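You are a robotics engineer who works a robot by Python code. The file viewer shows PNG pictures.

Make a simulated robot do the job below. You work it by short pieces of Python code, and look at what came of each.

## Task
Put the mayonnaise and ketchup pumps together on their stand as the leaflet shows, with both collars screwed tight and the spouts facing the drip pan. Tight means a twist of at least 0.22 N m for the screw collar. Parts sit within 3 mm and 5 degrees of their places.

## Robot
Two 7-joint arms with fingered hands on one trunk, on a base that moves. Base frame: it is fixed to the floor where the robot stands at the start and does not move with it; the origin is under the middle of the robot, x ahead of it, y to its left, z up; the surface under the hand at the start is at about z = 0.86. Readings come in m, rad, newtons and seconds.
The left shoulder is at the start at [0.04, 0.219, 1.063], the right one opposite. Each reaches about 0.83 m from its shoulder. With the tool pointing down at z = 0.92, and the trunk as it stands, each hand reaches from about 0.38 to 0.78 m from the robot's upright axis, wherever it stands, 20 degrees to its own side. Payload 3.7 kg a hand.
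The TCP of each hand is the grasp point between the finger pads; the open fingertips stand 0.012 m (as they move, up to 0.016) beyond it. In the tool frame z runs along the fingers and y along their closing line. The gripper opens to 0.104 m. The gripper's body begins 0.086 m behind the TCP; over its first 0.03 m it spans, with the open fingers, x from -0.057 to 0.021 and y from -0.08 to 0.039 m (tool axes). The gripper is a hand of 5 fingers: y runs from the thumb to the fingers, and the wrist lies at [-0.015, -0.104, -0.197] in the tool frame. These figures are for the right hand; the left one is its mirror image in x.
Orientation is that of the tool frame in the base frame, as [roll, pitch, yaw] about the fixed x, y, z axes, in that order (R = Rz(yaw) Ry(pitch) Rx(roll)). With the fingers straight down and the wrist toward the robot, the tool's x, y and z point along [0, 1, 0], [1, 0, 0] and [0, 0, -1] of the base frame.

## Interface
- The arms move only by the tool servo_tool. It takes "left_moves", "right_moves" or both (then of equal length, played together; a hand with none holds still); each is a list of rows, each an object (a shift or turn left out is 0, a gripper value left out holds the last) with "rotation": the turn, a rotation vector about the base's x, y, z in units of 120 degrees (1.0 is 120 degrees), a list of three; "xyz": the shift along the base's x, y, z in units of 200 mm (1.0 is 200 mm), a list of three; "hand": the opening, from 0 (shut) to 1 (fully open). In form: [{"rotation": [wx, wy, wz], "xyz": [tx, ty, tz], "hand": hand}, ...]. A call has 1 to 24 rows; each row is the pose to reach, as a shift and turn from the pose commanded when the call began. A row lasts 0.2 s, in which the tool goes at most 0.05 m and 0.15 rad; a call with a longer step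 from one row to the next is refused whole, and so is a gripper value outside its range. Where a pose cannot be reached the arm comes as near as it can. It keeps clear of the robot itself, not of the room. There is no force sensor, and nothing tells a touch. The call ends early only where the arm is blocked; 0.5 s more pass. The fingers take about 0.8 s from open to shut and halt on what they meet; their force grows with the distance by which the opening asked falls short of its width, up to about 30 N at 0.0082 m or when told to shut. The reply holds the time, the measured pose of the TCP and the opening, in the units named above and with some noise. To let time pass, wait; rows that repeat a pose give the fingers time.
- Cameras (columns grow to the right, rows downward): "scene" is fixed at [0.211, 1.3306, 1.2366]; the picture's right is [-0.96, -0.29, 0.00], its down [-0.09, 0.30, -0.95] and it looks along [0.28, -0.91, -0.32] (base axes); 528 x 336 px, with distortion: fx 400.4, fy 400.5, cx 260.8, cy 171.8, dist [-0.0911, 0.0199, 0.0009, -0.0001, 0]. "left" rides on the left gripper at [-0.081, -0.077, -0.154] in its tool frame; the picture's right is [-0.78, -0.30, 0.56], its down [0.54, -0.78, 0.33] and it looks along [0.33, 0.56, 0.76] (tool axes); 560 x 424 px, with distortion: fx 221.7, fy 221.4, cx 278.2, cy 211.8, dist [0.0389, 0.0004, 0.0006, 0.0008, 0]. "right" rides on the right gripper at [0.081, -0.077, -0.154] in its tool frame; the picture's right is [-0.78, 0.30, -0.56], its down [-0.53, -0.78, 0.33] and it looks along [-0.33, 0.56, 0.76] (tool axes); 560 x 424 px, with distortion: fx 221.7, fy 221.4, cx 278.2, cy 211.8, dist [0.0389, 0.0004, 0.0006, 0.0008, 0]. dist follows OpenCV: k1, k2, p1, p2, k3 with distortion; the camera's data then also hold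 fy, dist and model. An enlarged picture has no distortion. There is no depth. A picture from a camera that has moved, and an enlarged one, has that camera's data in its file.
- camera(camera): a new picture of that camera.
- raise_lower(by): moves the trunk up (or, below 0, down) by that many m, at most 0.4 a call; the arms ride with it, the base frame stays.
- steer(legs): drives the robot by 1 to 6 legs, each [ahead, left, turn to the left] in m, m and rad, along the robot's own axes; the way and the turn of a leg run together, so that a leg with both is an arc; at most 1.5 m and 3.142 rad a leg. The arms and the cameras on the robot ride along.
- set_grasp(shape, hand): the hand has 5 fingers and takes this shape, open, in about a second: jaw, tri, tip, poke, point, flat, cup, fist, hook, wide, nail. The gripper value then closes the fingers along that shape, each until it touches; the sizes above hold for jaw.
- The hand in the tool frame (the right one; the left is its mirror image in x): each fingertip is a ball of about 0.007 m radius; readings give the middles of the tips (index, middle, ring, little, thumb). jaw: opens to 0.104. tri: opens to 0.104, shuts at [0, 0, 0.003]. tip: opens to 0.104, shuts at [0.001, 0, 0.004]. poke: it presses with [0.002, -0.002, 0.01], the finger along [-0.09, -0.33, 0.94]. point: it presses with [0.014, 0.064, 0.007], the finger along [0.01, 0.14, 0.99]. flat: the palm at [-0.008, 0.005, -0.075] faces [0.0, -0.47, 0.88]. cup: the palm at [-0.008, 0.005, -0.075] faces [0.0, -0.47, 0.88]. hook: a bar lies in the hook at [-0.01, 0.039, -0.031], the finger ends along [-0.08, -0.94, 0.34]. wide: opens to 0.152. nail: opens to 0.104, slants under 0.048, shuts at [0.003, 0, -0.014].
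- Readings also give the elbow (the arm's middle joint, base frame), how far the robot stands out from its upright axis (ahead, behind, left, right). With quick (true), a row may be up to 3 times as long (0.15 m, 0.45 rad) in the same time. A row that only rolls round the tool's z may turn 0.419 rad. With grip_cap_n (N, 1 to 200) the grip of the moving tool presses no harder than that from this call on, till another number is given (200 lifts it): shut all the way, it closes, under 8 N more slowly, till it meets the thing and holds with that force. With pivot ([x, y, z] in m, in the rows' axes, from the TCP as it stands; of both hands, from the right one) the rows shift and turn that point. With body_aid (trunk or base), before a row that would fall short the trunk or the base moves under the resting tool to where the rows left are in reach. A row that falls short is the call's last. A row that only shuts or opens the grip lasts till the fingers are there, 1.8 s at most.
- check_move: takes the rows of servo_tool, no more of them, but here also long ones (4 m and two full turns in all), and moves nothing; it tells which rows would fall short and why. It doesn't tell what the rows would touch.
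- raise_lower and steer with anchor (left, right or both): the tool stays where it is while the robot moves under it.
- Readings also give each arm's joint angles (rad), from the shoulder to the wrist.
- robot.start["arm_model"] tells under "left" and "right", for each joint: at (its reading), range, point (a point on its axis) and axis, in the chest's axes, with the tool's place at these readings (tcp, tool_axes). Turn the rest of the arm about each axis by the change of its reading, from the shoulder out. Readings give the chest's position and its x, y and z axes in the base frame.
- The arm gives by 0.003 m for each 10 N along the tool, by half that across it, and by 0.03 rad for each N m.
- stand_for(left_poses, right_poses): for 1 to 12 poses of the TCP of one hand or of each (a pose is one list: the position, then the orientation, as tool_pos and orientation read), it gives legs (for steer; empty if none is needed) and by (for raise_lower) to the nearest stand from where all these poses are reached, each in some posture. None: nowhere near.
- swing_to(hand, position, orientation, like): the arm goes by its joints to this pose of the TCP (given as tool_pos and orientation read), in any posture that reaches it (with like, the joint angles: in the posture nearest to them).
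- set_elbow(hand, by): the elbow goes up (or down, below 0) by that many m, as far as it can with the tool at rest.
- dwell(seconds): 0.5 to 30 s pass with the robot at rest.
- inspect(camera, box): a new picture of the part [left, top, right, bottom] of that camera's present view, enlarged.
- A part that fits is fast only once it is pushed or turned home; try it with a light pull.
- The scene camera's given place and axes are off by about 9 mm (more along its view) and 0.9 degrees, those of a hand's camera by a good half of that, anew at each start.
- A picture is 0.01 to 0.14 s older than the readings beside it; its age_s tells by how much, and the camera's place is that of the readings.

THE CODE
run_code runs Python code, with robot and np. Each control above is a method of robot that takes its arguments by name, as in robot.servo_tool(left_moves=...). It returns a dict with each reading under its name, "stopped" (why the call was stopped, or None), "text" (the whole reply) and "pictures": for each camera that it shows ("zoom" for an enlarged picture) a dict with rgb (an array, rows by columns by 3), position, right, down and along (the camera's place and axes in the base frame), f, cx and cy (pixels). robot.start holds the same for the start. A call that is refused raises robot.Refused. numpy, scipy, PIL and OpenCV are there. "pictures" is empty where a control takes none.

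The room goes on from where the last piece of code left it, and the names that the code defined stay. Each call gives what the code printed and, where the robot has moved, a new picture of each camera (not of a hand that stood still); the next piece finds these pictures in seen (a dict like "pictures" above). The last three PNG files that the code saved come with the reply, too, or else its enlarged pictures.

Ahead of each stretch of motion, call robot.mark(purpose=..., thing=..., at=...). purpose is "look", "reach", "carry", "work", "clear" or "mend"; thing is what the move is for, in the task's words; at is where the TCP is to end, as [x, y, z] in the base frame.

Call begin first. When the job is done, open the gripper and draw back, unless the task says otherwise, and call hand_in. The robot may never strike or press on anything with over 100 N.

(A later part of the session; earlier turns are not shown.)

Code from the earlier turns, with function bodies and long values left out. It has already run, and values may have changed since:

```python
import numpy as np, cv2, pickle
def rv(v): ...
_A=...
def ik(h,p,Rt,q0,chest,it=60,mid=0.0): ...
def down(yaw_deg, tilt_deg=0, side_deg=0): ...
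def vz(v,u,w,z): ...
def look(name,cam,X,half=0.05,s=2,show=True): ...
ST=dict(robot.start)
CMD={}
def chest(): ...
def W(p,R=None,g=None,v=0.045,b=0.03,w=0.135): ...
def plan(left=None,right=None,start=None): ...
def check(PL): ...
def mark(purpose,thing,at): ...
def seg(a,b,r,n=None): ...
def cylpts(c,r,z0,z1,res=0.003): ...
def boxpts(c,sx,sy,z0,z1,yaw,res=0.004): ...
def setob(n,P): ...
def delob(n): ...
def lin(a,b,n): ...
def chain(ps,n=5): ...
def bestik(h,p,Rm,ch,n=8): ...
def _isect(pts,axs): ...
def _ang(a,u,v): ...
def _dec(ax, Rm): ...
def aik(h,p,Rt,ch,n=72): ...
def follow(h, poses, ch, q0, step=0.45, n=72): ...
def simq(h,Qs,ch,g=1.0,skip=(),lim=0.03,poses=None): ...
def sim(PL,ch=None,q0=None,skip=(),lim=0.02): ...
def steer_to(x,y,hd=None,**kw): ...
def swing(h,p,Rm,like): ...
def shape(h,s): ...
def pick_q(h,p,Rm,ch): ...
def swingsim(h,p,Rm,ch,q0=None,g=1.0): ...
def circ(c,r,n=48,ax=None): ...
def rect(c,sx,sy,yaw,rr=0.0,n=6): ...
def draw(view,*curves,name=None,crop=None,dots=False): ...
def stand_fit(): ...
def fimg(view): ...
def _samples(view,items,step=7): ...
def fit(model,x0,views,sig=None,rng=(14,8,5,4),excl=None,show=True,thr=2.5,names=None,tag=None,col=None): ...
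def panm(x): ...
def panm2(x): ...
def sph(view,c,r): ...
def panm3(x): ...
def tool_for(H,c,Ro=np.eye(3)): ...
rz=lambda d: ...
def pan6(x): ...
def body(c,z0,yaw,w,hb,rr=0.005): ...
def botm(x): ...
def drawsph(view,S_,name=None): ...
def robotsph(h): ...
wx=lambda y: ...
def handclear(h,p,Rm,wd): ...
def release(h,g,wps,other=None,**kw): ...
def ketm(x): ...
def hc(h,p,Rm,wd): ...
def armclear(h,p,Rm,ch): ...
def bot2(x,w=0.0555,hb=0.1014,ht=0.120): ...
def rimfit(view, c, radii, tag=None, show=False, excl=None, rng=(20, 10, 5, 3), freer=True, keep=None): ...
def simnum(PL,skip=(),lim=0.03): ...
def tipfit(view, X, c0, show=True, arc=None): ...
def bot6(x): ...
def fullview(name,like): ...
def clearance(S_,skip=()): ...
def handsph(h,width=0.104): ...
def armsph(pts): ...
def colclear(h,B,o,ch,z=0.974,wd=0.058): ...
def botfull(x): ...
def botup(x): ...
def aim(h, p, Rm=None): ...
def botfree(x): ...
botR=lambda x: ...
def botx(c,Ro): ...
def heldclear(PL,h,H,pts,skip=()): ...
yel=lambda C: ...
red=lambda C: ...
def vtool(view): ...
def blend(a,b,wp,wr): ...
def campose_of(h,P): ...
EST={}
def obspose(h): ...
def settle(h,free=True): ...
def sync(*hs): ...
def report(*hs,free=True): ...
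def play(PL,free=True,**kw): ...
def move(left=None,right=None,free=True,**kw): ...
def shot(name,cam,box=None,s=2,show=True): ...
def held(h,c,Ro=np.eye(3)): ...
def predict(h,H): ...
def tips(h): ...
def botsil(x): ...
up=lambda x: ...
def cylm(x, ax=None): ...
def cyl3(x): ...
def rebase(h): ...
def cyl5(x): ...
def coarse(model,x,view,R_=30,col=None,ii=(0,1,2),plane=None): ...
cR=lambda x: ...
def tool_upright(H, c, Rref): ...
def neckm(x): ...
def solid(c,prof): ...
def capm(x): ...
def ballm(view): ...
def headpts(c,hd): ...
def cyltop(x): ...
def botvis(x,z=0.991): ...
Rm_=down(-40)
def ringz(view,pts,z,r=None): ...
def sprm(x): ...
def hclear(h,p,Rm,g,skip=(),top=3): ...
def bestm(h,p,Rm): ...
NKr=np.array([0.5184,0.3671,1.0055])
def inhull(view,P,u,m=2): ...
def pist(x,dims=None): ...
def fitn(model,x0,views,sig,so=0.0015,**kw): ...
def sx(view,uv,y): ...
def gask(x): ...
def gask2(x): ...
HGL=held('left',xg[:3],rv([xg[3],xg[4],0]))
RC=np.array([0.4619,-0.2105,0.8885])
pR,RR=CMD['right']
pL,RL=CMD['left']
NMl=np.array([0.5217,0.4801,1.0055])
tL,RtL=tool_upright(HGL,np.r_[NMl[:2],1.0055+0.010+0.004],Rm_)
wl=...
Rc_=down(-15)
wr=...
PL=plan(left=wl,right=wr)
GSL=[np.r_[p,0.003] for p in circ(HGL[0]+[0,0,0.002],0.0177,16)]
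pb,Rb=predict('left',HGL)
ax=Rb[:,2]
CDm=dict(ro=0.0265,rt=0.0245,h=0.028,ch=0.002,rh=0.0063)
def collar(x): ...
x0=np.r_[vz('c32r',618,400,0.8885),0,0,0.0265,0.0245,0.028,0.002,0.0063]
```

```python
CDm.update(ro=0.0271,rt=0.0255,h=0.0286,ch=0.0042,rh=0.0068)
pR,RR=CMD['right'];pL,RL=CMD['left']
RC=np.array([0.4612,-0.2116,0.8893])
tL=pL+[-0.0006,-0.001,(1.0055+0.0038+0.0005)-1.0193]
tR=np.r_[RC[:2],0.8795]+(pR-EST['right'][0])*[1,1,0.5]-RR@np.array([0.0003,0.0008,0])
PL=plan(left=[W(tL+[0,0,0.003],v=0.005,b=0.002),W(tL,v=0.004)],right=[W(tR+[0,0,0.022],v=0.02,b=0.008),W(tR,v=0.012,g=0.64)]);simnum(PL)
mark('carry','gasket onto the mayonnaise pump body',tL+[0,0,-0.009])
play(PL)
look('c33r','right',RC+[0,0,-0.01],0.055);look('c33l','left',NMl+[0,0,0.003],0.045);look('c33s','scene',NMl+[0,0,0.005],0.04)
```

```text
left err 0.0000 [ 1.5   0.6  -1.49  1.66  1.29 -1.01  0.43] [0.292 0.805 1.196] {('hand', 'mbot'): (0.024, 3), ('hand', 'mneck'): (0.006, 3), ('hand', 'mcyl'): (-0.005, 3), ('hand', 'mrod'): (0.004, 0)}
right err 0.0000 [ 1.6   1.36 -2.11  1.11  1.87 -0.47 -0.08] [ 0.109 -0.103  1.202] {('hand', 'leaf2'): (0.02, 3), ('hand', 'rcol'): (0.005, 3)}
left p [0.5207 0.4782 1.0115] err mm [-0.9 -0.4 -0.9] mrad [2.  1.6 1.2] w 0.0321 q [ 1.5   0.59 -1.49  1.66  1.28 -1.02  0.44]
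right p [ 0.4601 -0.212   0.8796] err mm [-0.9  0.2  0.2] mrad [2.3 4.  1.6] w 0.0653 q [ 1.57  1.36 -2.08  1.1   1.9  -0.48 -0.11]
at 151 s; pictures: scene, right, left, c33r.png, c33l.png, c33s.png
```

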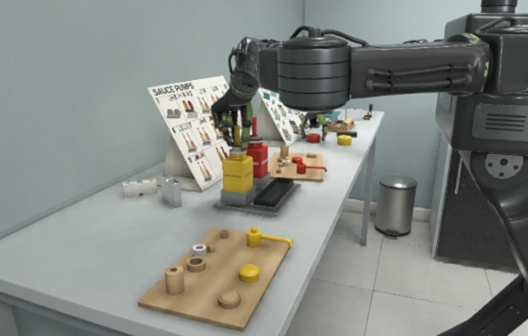

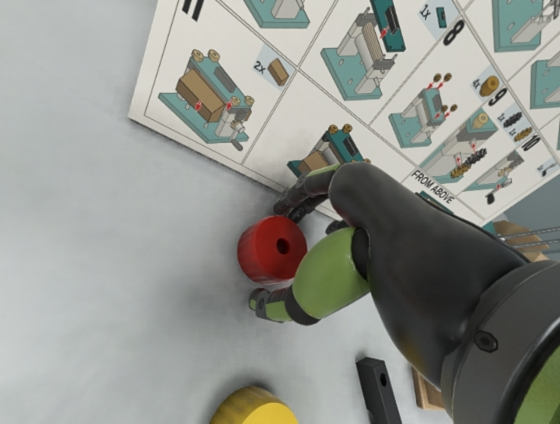

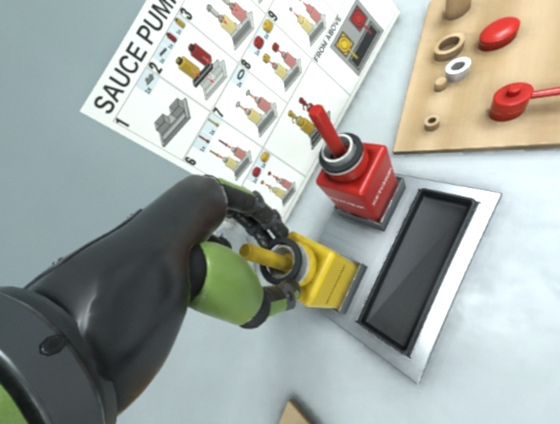

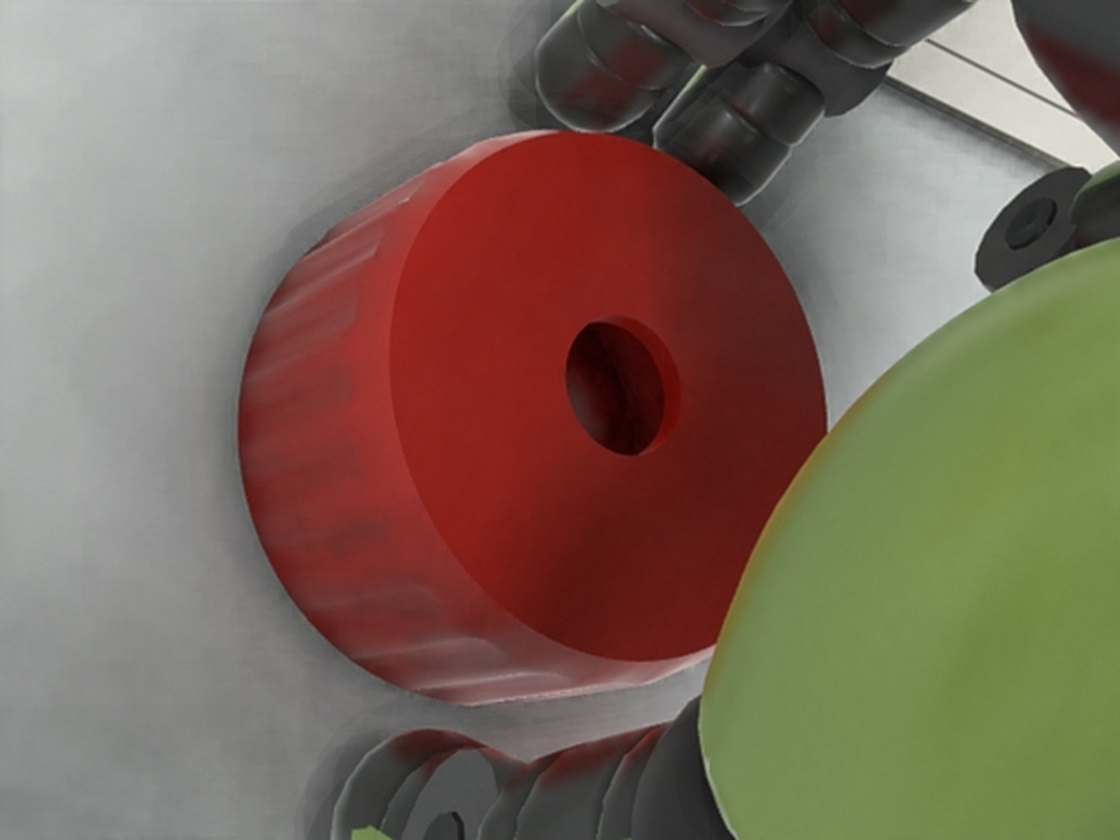

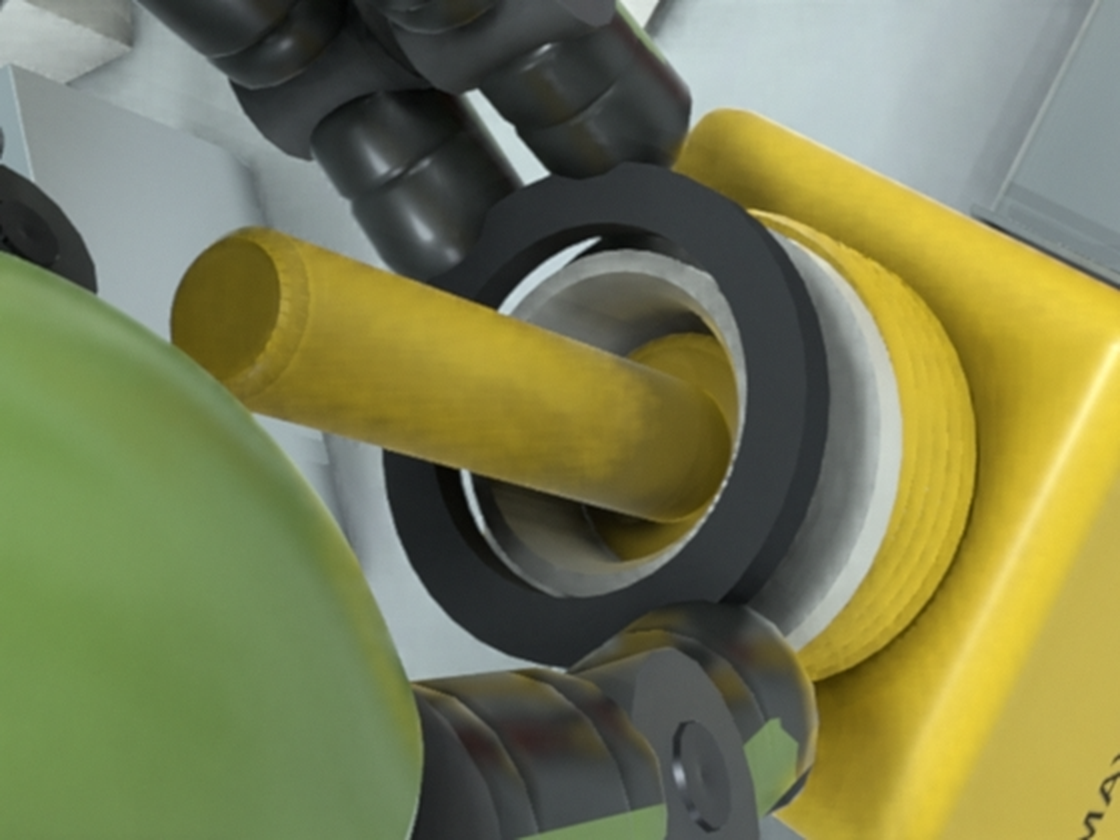

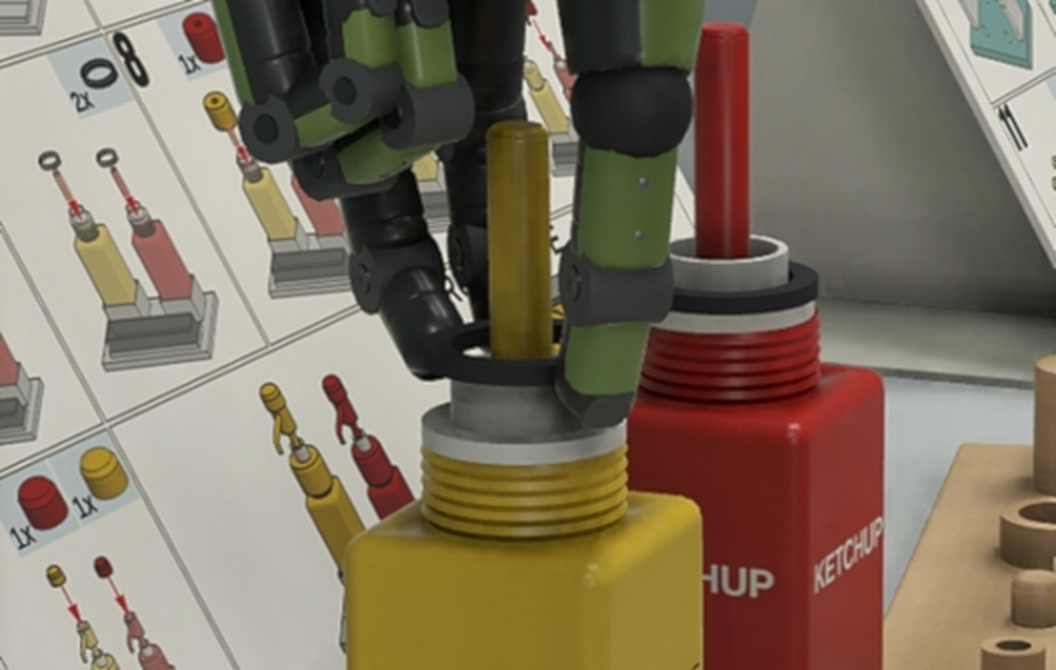

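```python
pb,Rb=predict('left',HGL);ax=Rb[:,2]
xg=fit(gask2,np.r_[pb,-ax[1],ax[0]],['c33l'],sig=[.002,.002,.0002,.01,.01],rng=(6,4),tag='gask',show=False);print(pb)
c2,r2=ringz('c33l',[(775,237),(830,290),(868,360),(880,440),(868,515),(830,590),(790,635)],0.995)
c4,r4=ringz('c33l',[(630,250),(580,256),(545,281),(512,314),(473,480),(490,535),(530,582),(560,595),(690,266)],1.0055)
c,r=ringz('c33l',[(620,273),(680,290),(722,340),(737,410),(722,487),(680,542),(620,567),(560,565),(515,535),(494,485)],1.0055)
xc=fit(collar,np.r_[vz('c33r',624,386,0.8893)],['c33r'],sig=[.002,.002,.001],rng=(10,6,4),tag='collar',thr=1.5,show=False);print(held('right',xc)[0]);tips('right')
```

```text
gask [ 0.5209  0.4791  1.0096  0.0011 -0.0015] sd [0.0001 0.     0.0001 0.0028 0.0027] n [279] inl 0.94
[0.5208 0.4791 1.0096]
ring [0.5208 0.48  ] r 0.0197 res mm [ 0.16 -0.24 -0.03  0.1   0.11 -0.05 -0.05]
ring [0.5204 0.4797] r 0.0144 res mm [-0.06  0.33 -0.06 -0.05 -0.21  0.05  0.16 -0.05 -0.13]
ring [0.5208 0.4797] r 0.0122 res mm [ 0.06 -0.01 -0.08 -0.07  0.18  0.11 -0.29 -0.    0.26 -0.16]
collar [ 0.462  -0.2114  0.8899] sd [0.     0.     0.0001] n [482] inl 0.90
[ 0.001   0.0016 -0.0103]
right tips tool [[0.0094, 0.0404, 0.0039], [-0.0079, 0.0402, 0.0033], [0.0007, -0.0411, 0.0026]]
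at 151 s; pictures: none, as the robot has not moved
```

```python
pR,RR=CMD['right'];pL,RL=CMD['left']
p1=pL+[-0.0001,0.0007,0]
p2=pR+RR@np.array([0.0007,0.0008,0.0])
ll=[(p1+[0,0,z],RL,0.2) for z in (0.0,-0.002,-0.0045,-0.0068,-0.0078)]
rr=[(p2,RR,g) for g in (0.58,0.52,0.46,0.38,0.3)]
play({'left':ll,'right':rr},grip_cap_n=12,free=False)
look('c34r','right',RC+[0,0,-0.01],0.055);look('c34l','left',NMl+[0,0,0.0],0.045);look('c34s','scene',NMl+[0,0,0.0],0.04);tips('right')
```

```text
left p [0.5205 0.4792 1.004 ] err mm [-0.4  0.2  0.1] mrad [2.5 1.5 1. ] w 0.0321 q [ 1.49  0.59 -1.49  1.67  1.27 -1.01  0.44]
right p [ 0.4601 -0.2103  0.8787] err mm [-1.3  1.3 -0.8] mrad [1.8 2.6 2.3] w 0.0473 q [ 1.57  1.36 -2.08  1.1   1.9  -0.47 -0.11]
right tips tool [[0.0092, 0.0319, 0.0037], [-0.0083, 0.0316, 0.0045], [0.0001, -0.0296, 0.0037]]
at 152 s; pictures: scene, right, left, c34r.png, c34l.png, c34s.png
```

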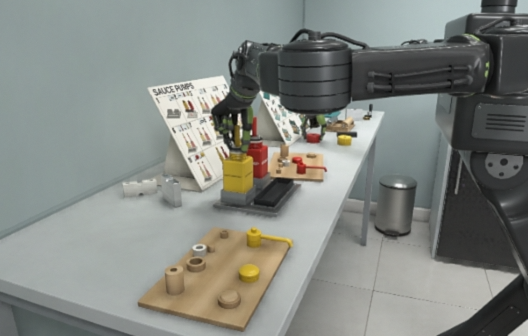

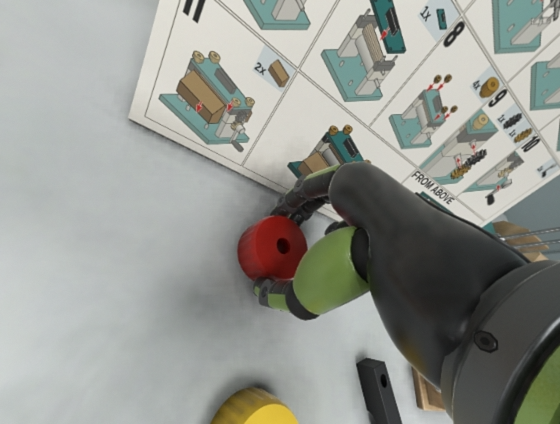

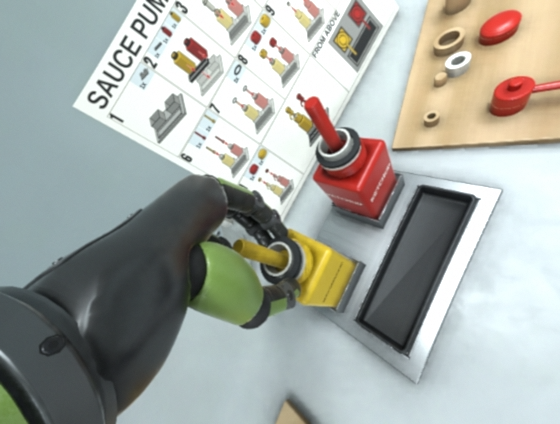

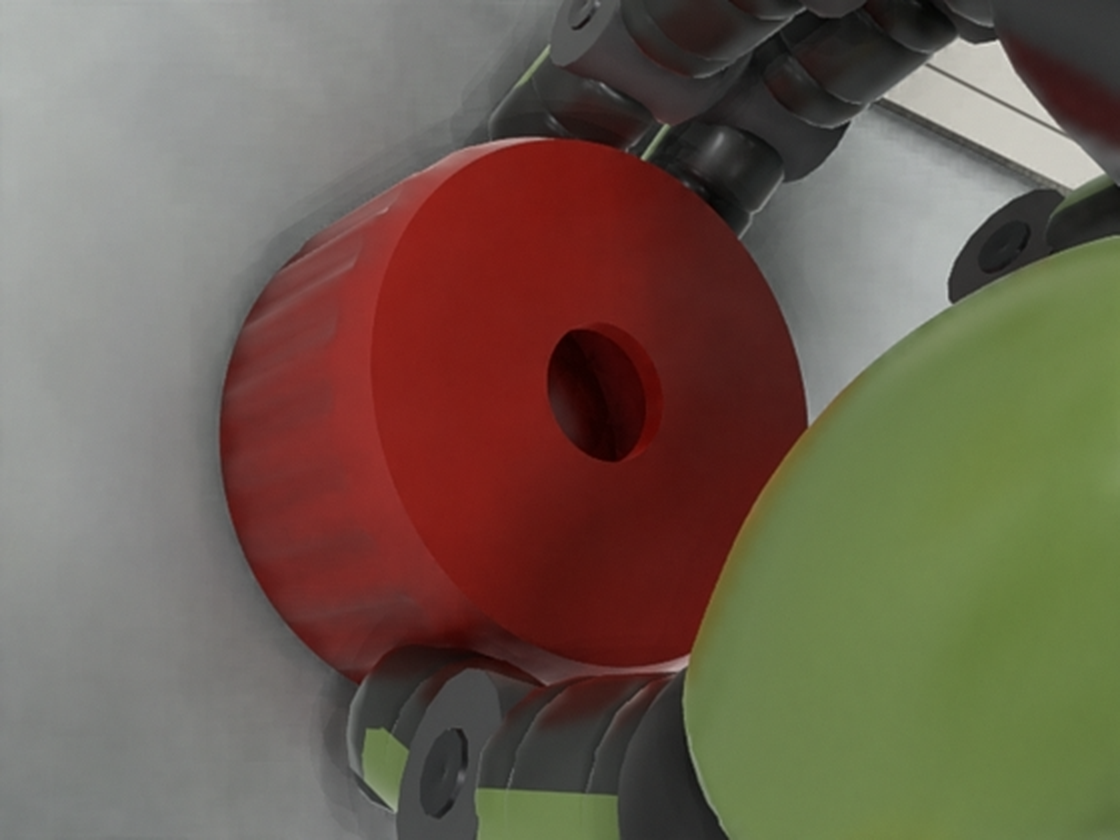

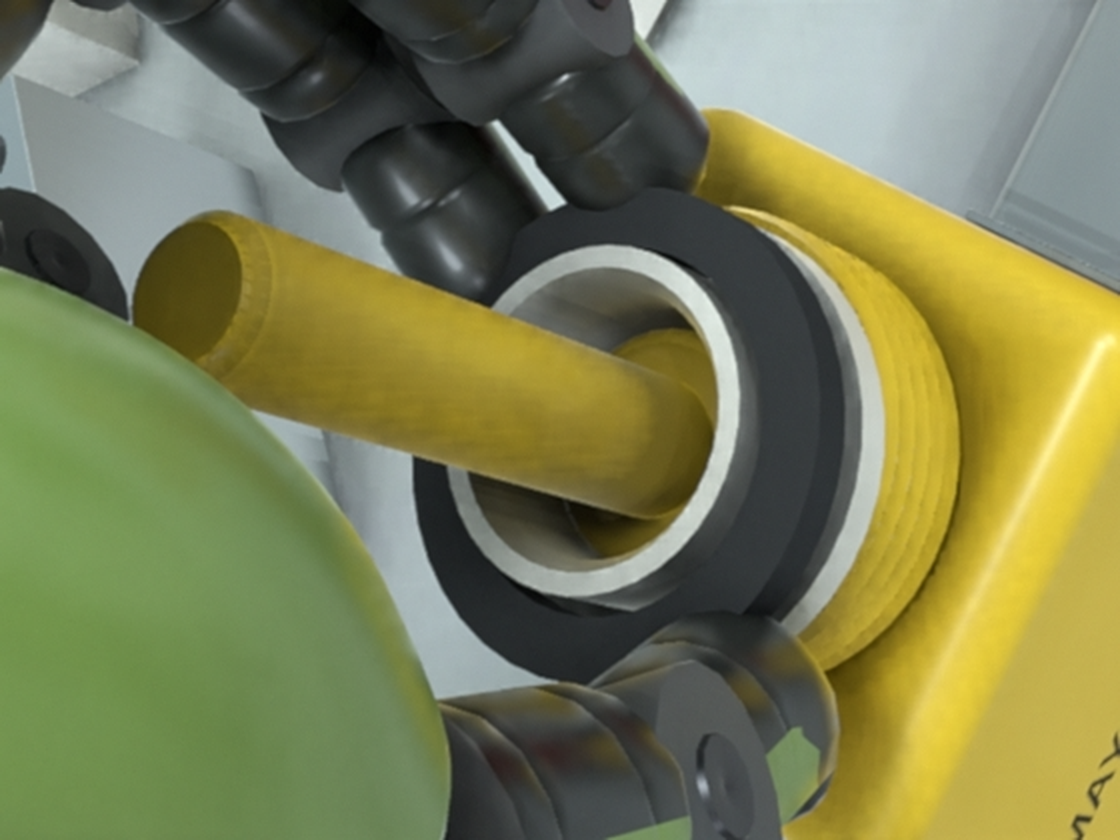

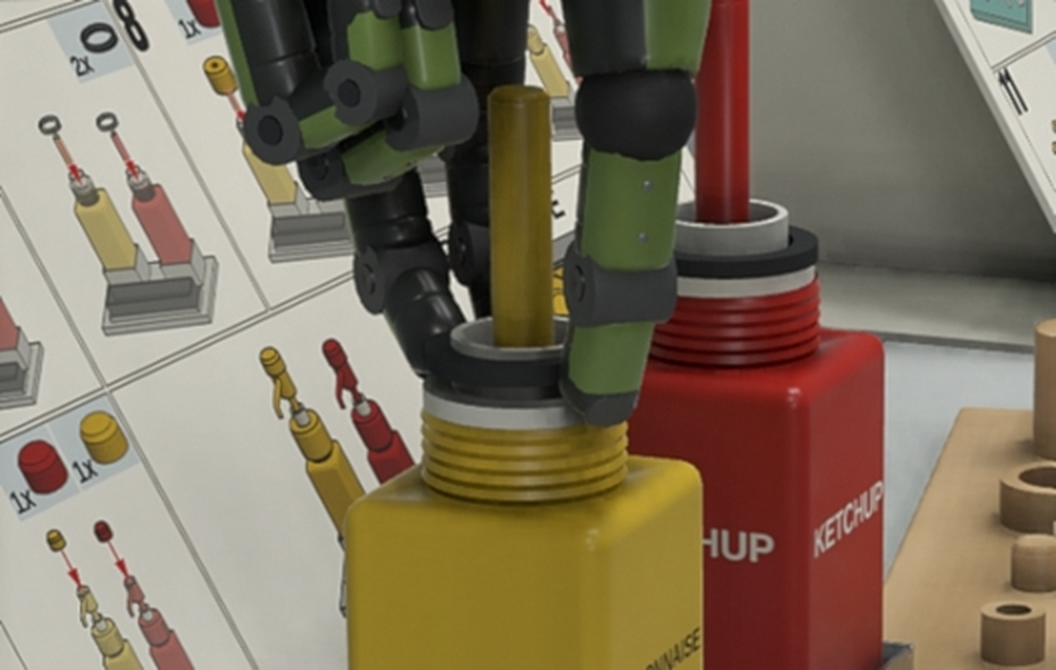

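```python
setob('mgas',cylpts(NMl,0.0203,0.995,0.999));delob('rcol')
CMb=np.array([0.5225,0.4790])
def sideL(al,hd=-3.34,tilt=0):
    for s in (1,-1):
        Rm=down(hd,tilt,s*(90-al))
        if Rm[1,2]<0: return Rm
qL=np.array(ST['left_joint angles'])
for al in (10,15,20,25,30,40):
    Rm=sideL(al);p=np.r_[CMb+[0,0.004],0.94]
    Q,mg,E=aik('left',p,Rm,chest());ok=(Q[:,4]>-1)&(Q[:,2]<0.3)
    k=np.argmax(np.where(ok,mg,-1));print(al,round(mg[k],2),np.round(Q[k],2),np.round(E[k],2),hclear('left',p,Rm,0.55,skip=('mbot',),top=4))
print(qL,_A['left']['lo'],_A['left']['hi'])
```

```text
10 0.94 [ 1.05  0.77 -1.63  1.45  0.61  0.38  2.02] [0.23 0.85 1.09] [('mcup', 0.0133), ('yhead', 0.0142), ('mneck', 0.0225), ('mcyl', 0.0374)]
15 0.99 [ 0.51  0.59 -0.68  1.5   1.87 -0.52  0.26] [0.16 0.81 0.99] [('mcup', 0.0171), ('mneck', 0.0225), ('yhead', 0.031), ('mcyl', 0.0363)]
20 0.97 [ 0.5   0.57 -0.62  1.54  1.63 -0.59  0.42] [0.16 0.81 0.98] [('mcup', 0.0199), ('mneck', 0.0221), ('mcyl', 0.0353), ('mgas', 0.0393)]
25 0.93 [ 0.5   0.55 -0.57  1.58  1.43 -0.67  0.54] [0.17 0.8  0.98] [('mcup', 0.0196), ('mneck', 0.0213), ('mcyl', 0.0344), ('mgas', 0.0379)]
30 0.89 [ 1.16  0.82 -1.6   1.62  1.84 -0.12  0.64] [0.23 0.86 1.12] [('mcup', 0.0194), ('mneck', 0.0206), ('mcyl', 0.0332), ('mgas', 0.0339)]
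40 0.83 [ 1.3   0.81 -1.71  1.68  1.1  -0.24  1.37] [0.24 0.86 1.15] [('mcup', 0.0191), ('mneck', 0.0193), ('mgas', 0.026), ('mcyl', 0.0269)]
[ 1.491  0.593 -1.491  1.667  1.269 -1.007  0.438] [-1.1519 -0.4014 -2.5656  0.0349 -2.8623 -2.0071 -3.002 ] [2.9671 2.5656 2.5656 2.5133 2.8623 2.0071 3.002 ]
at 152 s; pictures: none, as the robot has not moved
```

```python
def hs_world(h,p,Rm,g):
    S=handsph(h,g*0.104);S[:,:3]=S[:,:3]@Rm.T+p;return S
def sdist(a,b): return (np.linalg.norm(a[:,None,:3]-b[None,:,:3],axis=2)-a[:,None,3]-b[None,:,3]).min()
pL,RL=CMD['left']
for al,tl,z in ((20,0,0.935),(30,0,0.93),(40,0,0.928),(20,15,0.935),(20,-15,0.935),(30,15,0.93),(30,-15,0.93)):
    Rm=sideL(al,tilt=0)@rv([np.radians(tl),0,0]);p=np.r_[CMb+[0,0.004],z]
    wl=[W(pL+[0,0,0.07],g=0.55),W(p-Rm[:,2]*0.08+[0,0,0.03],Rm,g=0.8),W(p-Rm[:,2]*0.04),W(p)]
    PL=plan(left=wl);q=np.array(ST['left_joint angles']);q6=[]
    for ps in PL['left']:
        q,e,pts=ik('left',ps[0],ps[1],q,chest(),it=30);q6.append(q[5])
    SL=np.vstack([hs_world('left',p,Rm,0.52),armsph(pts)])
    d=[(hd,round(sdist(SL,hs_world('right',np.r_[CMb,1.0],down(hd),0.66)),3)) for hd in range(-40,121,20)]
    print(al,tl,'q',np.round(q,2),'q6max',round(max(q6),2),'elb',np.round(pts[3],2),hclear('left',p,Rm,0.55,skip=('mbot',),top=2),min(d,key=lambda t:t[1]))
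```

```text
20 0 q [ 0.76  0.75 -1.1   1.53  2.13 -0.3   0.18] q6max -0.3 elb [0.19 0.85 1.04] [('mcup', 0.015), ('mneck', 0.0255)] (60, np.float64(0.018))
30 0 q [ 0.97  0.8  -1.35  1.6   1.66 -0.23  0.69] q6max -0.23 elb [0.22 0.86 1.08] [('mcup', 0.0095), ('mneck', 0.0276)] (60, np.float64(0.011))
40 0 q [ 1.02  0.79 -1.36  1.66  1.18 -0.39  1.1 ] q6max -0.39 elb [0.22 0.85 1.09] [('mcup', 0.0072), ('mneck', 0.0257)] (60, np.float64(0.0))
20 15 q [ 0.85  0.64 -1.07  1.26  2.28 -0.72  0.02] q6max -0.72 elb [0.22 0.82 1.05] [('mcup', 0.0118), ('mneck', 0.0282)] (120, np.float64(0.02))
20 -15 q [ 0.48  0.68 -0.83  1.71  0.7  -0.21  1.4 ] q6max -0.15 elb [0.15 0.83 0.99] [('mcup', 0.0183), ('mneck', 0.0231)] (80, np.float64(0.015))
30 15 q [ 0.96  0.68 -1.19  1.35  2.07 -0.66  0.23] q6max -0.66 elb [0.23 0.83 1.07] [('mcup', 0.0048), ('mneck', 0.0282)] (120, np.float64(0.014))
30 -15 q [ 0.59  0.73 -0.96  1.77  0.43 -0.34  1.63] q6max -0.31 elb [0.17 0.84 1.01] [('mcup', 0.0136), ('mneck', 0.0231)] (80, np.float64(0.007))
at 152 s; pictures: none, as the robot has not moved
```

```python
pR,RR=CMD['right'];pL,RL=CMD['left']
mark('clear','gasket on the mayonnaise pump body',pL+[0,0,0.07])
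ll=[(pL+[0,0,0.0],RL,0.34),(pL,RL,0.5),(pL+[0,0,0.002],RL,0.55),(pL+[0,0,0.012],RL,0.55),(pL+[0,0,0.032],RL,0.55),(pL+[0,0,0.055],RL,0.55),(pL+[0,0,0.069],RL,0.55)]
rr=[(pR+[0,0,z],RR,0.3) for z in (0.002,0.006,0.012,0.022,0.034,0.044,0.05)]
play({'left':ll,'right':rr})
X=EST['right'][0]
look('c35r','right',X,0.055);look('c35l','left',NMl+[0,0,0.01],0.05);look('c35s','scene',[0.52,0.42,1.02],0.05);look('c35l2','left',NKr+[0,0,0.02],0.05,show=False)
```

```text
left p [0.5208 0.479  1.0733] err mm [-0.1  0.1  0.8] mrad [2.9 1.2 1.2] w 0.0573 q [ 1.61  0.58 -1.44  1.65  1.4  -1.11  0.41]
right p [ 0.4613 -0.2114  0.9295] err mm [-0.2  0.6 -0.1] mrad [1.7 2.1 2.7] w 0.0464 q [ 1.7   1.42 -2.04  1.17  1.74 -0.62 -0.03]
at 154 s; pictures: scene, right, left, c35r.png, c35l.png, c35s.png
```

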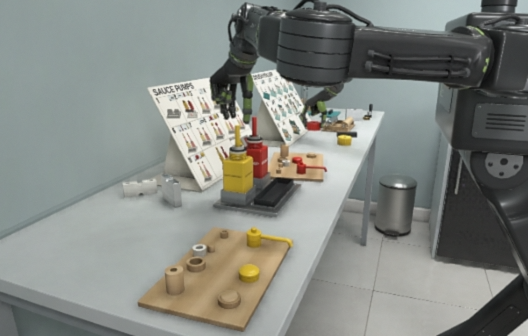

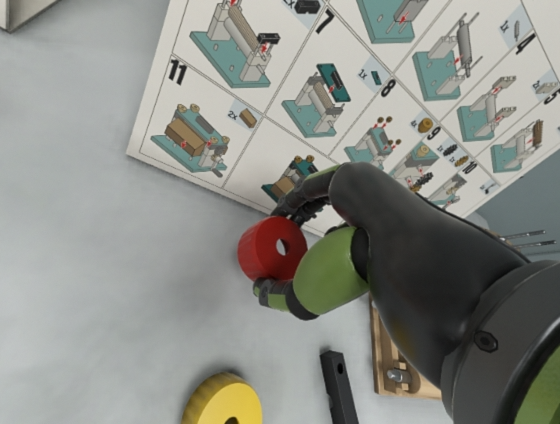

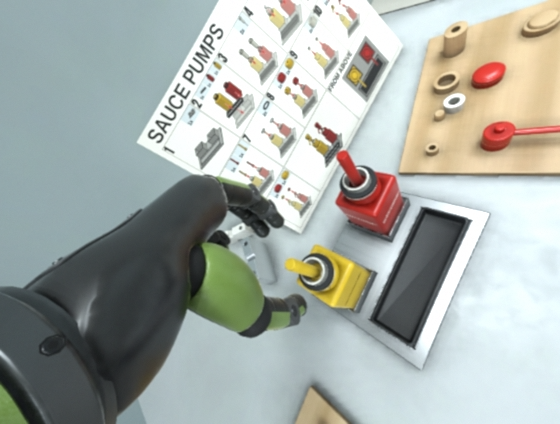

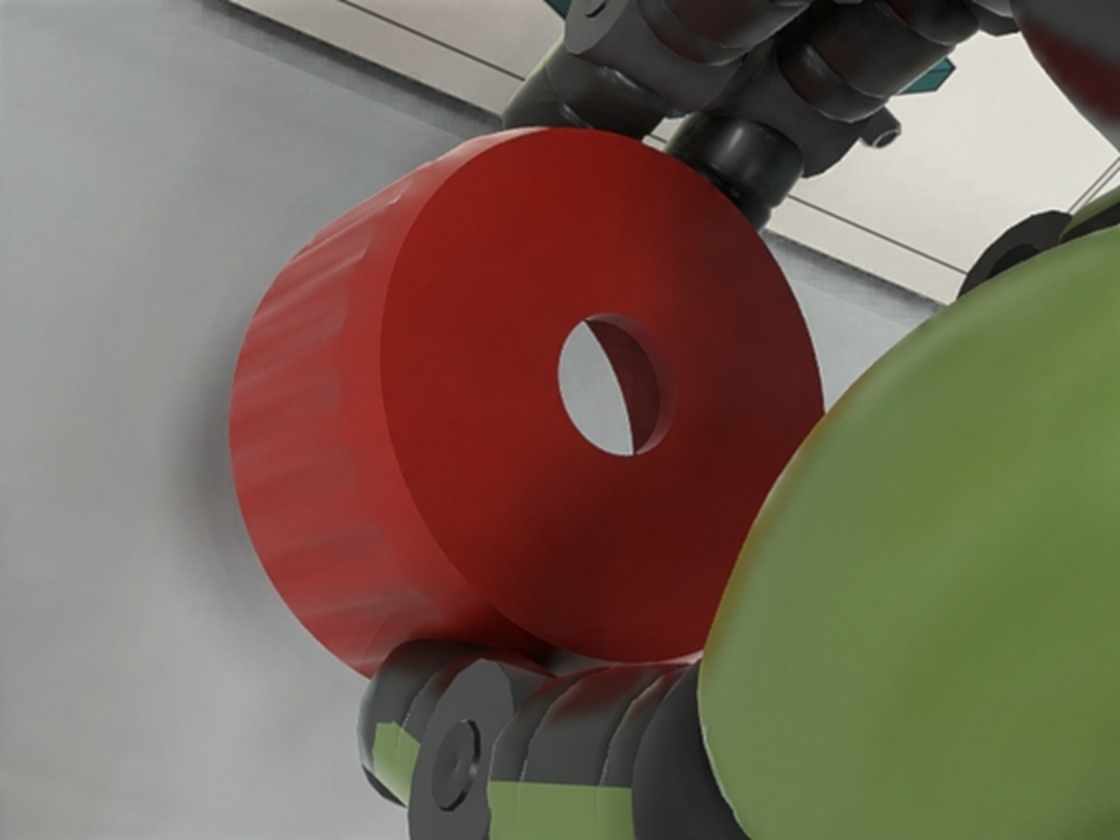

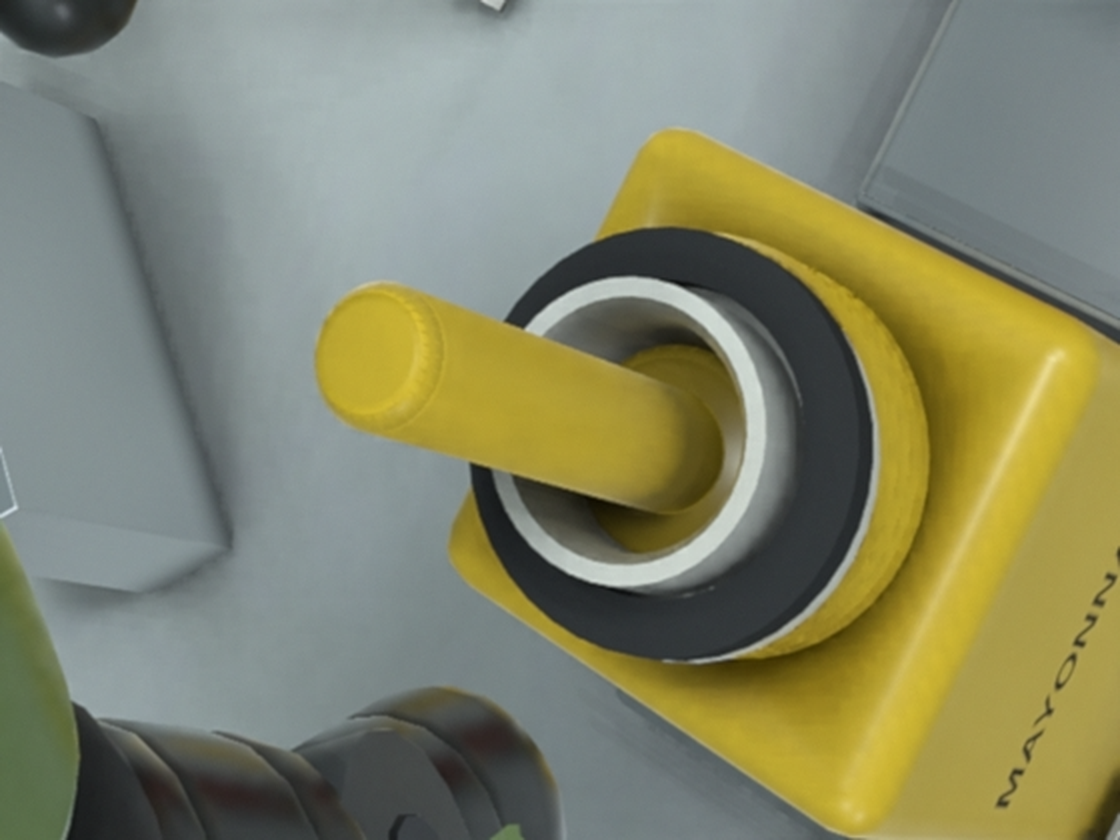

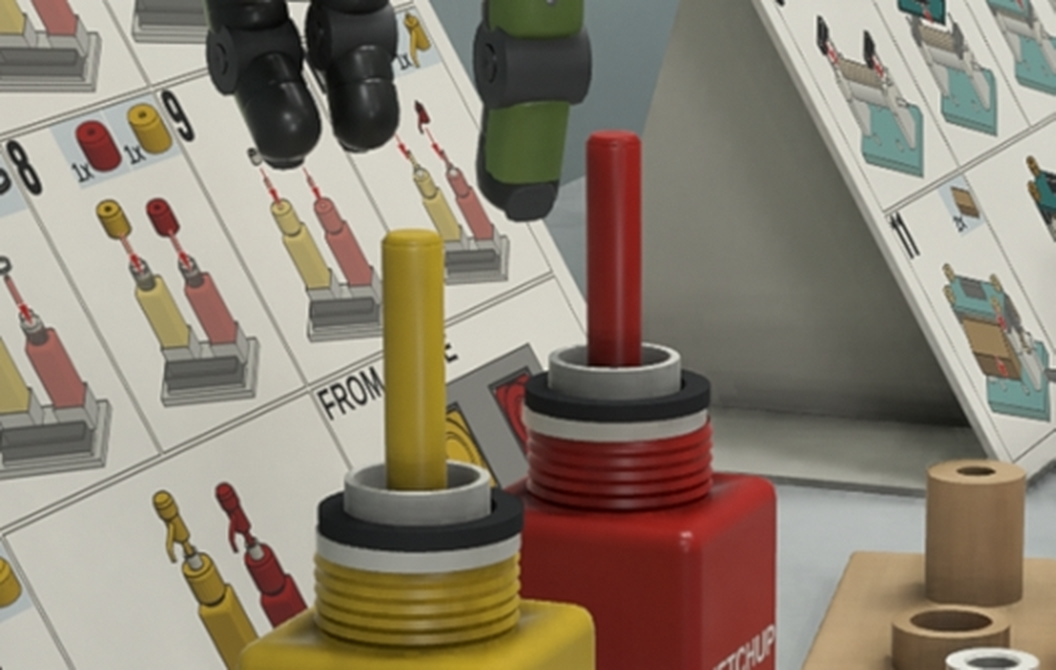

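```python
xc=fit(collar,np.r_[vz('c35r',617,385,0.9398),0,0],['c35r'],sig=[.002,.002,.001,.03,.03],rng=(10,6,4),tag='collar',thr=1.5)
HC=held('right',xc[:3],rv([xc[3],xc[4],0]));print(HC[0])
ck,_=ringz('c31r',[(560,251),(490,272),(440,330),(421,410),(440,490),(495,552),(570,574),(640,550),(690,495),(660,290)],1.0055)
print('K top',vz('c31r',851,314,1.0527)-ck, 'scene',sx('c35s',(615,136),0.367)-sx('c35s',(614,359),0.367))
cm,_=ringz('c35l',[(640,276),(575,287),(530,322),(700,295),(750,352),(766,425),(748,505),(700,563),(630,587),(560,570),(510,520)],1.0055)
print('M top',vz('c35l',366,352,1.0525)-cm,'scene',sx('c35s',(412,237),0.4798)-sx('c35s',(417,477),0.4798))
```

```text
collar [ 0.4629 -0.211   0.9398 -0.0065  0.0013] sd [0.     0.     0.0001 0.0013 0.0017] n [451] inl 0.92
[ 0.0008  0.0014 -0.0104]
ring [0.5188 0.3673] r 0.0142 res mm [ 0.01 -0.   -0.16 -0.09  0.05  0.17  0.15 -0.15 -0.19  0.2 ]
K top [ 0.001  -0.0008  0.0472] scene [-0.0005  0.      0.0485]
ring [0.5206 0.4797] r 0.0143 res mm [-0.04  0.03 -0.11  0.12  0.09 -0.1  -0.09  0.03  0.01  0.04  0.03]
M top [0.0006 0.0008 0.047 ] scene [0.0001 0.     0.0473]
at 154 s; pictures: collar.png
```

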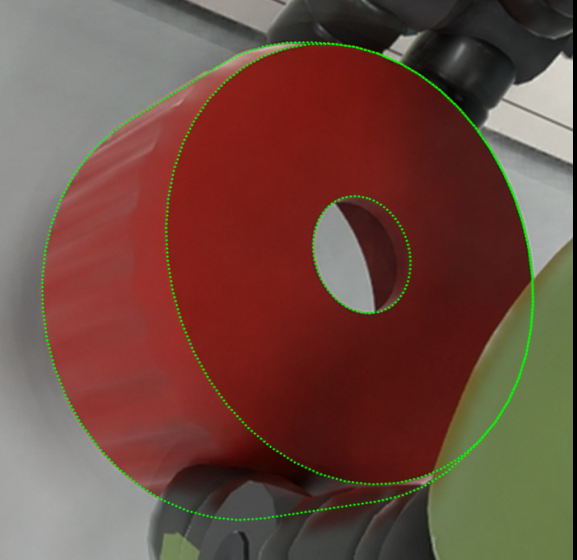

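```python
pR,RR=CMD['right'];pL,RL=CMD['left']
NKr=np.array([0.5187,0.3670,1.0055])
RS_=sideL(19)@rv([np.radians(6),0,0]);pS=np.r_[CMb+[0.0005,0.004],0.937]
wl=[W(pL+[0.0,0.07,0.0],g=0.7,b=0.04),W(pS-RS_[:,2]*0.085+[0,0,0.012],RS_,g=0.8,b=0.025),W(pS-RS_[:,2]*0.04,v=0.03,b=0.01),W(pS,v=0.02)]
tR,RtR=tool_upright(HC,np.r_[NKr[:2]+[0.0002,-0.0004],1.053+0.0286+0.006],down(118))
wr=[W([0.44,-0.12,1.05],down(5),b=0.06),W([0.46,0.15,1.10],down(60),b=0.08),W(tR+[0,-0.02,0.02],RtR,b=0.018),W(tR+[0,0,0.006],b=0.005,v=0.025),W(tR,v=0.015)]
PL=plan(left=wl,right=wr);simnum(PL);sim(PL);check(PL)
CS=[np.r_[p,0.012] for p in circ(HC[0]+[0,0,0.017],0.016,10)]
heldclear(PL,'right',HC,CS)
```

```text
left err 0.0000 [ 0.81  0.72 -1.11  1.42  2.3  -0.46  0.03] [0.206 0.839 1.048] {('hand', 'mcup'): (0.017, 20), ('hand', 'mbot'): (0.007, 20), ('hand', 'mrod'): (0.014, 1)}
right err 0.0000 [ 1.72  0.29 -1.66  0.88  2.34 -1.56 -1.45] [0.33  0.135 1.255] {('hand', 'krod'): (0.016, 20)}
left 21 rows margin 0.84 q [ 0.63  0.61 -0.78  1.42  1.93 -0.62  0.22] {('hand', 'mcup'): (0.016, 20), ('hand', 'mbot'): (0.007, 20), ('hand', 'mrod'): (0.014, 1)}
right no path -2.04
21 rows: every row is in reach
right held {'krod': (0.029, 20)}
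at 154 s; pictures: scene
```

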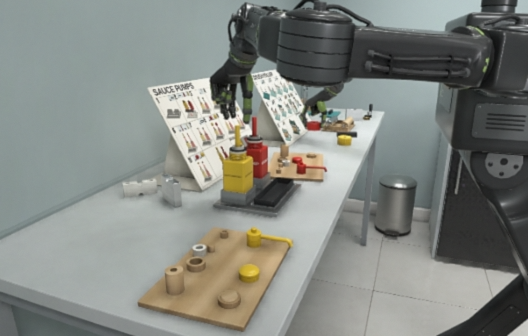

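```python
def qpath(PL,h):
    q=np.array(ST[h+'_joint angles']);out=[];SP=[]
    for ps in PL[h]:
        q,e,pts=ik(h,ps[0],ps[1],q,chest(),it=30);out.append(q);SP.append(np.vstack([hs_world(h,ps[0],ps[1],ps[2]),armsph(pts)]))
    return np.array(out),SP
Qr,Sr=qpath(PL,'right');Ql,Sl=qpath(PL,'left')
print(np.round(Qr,2));print(np.round([sdist(a,b) for a,b in zip(Sr,Sl)],3))
```

```text
[[ 1.74  1.44 -2.02  1.22  1.7  -0.66 -0.01]
 [ 1.81  1.49 -1.99  1.31  1.65 -0.75 -0.04]
 [ 1.88  1.54 -1.94  1.42  1.63 -0.88 -0.08]
 [ 1.94  1.56 -1.88  1.51  1.64 -0.98 -0.12]
 [ 1.97  1.55 -1.86  1.57  1.68 -1.05 -0.18]
 [ 1.98  1.52 -1.85  1.62  1.74 -1.07 -0.24]
 [ 1.98  1.48 -1.84  1.66  1.79 -1.09 -0.3 ]
 [ 1.98  1.43 -1.83  1.69  1.85 -1.09 -0.35]
 [ 1.98  1.37 -1.83  1.71  1.91 -1.1  -0.41]
 [ 1.97  1.29 -1.81  1.71  1.97 -1.11 -0.47]
 [ 1.95  1.2  -1.8   1.7   2.04 -1.11 -0.54]
 [ 1.93  1.11 -1.78  1.65  2.1  -1.13 -0.64]
 [ 1.9   1.02 -1.76  1.6   2.16 -1.16 -0.75]
 [ 1.87  0.93 -1.74  1.52  2.22 -1.21 -0.86]
 [ 1.84  0.83 -1.72  1.43  2.26 -1.26 -0.97]
 [ 1.81  0.72 -1.7   1.33  2.3  -1.33 -1.08]
 [ 1.79  0.6  -1.68  1.21  2.32 -1.41 -1.19]
 [ 1.77  0.48 -1.66  1.07  2.34 -1.5  -1.31]
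 [ 1.75  0.35 -1.65  0.92  2.35 -1.59 -1.43]
 [ 1.73  0.3  -1.65  0.87  2.35 -1.58 -1.45]
 [ 1.72  0.29 -1.66  0.88  2.34 -1.56 -1.45]]
[0.328 0.328 0.328 0.328 0.328 0.328 0.328 0.328 0.328 0.328 0.328 0.328 0.328 0.309 0.29  0.269 0.236 0.206 0.181 0.157 0.144]
at 154 s; pictures: none, as the robot has not moved
```

```python
wr=[W([0.46,-0.07,1.03],down(10),b=0.06),W([0.47,0.17,1.10],down(65),b=0.08),W(tR+[0,-0.02,0.02],RtR,b=0.018),W(tR+[0,0,0.006],b=0.005,v=0.025),W(tR,v=0.015)]
PL=plan(left=wl,right=wr);simnum(PL);Qr,Sr=qpath(PL,'right');print(Qr[:,1].max());heldclear(PL,'right',HC,CS)
mark('carry','red screw collar to the ketchup bottle',[NKr[0],NKr[1],1.003])
play(PL)
look('c36r','right',NKr+[0,0,0.035],0.065);look('c36l','left',NKr+[0,0,0.035],0.07);shot('c36l0','left')
```

```text
left err 0.0000 [ 0.81  0.72 -1.11  1.42  2.3  -0.46  0.03] [0.206 0.839 1.048] {('hand', 'mcup'): (0.017, 20), ('hand', 'mbot'): (0.007, 20), ('hand', 'mrod'): (0.014, 1)}
right err 0.0000 [ 1.72  0.29 -1.66  0.88  2.34 -1.56 -1.45] [0.33  0.135 1.255] {('hand', 'krod'): (0.016, 20)}
1.5067009654822332
right held {'krod': (0.029, 20)}
left p [0.5228 0.4832 0.9367] err mm [-0.6  0.5 -0.8] mrad [1.3 0.9 0.4] w 0.0829 q [ 0.8   0.71 -1.09  1.44  2.24 -0.45  0.08]
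right p [0.5204 0.3658 1.0778] err mm [0.5 0.4 1.3] mrad [ 5.5 -3.3  0.6] w 0.0462 q [ 1.72  0.31 -1.65  0.91  2.34 -1.55 -1.44]
at 160 s; pictures: scene, right, left, c36r.png, c36l.png, c36l0.png
```

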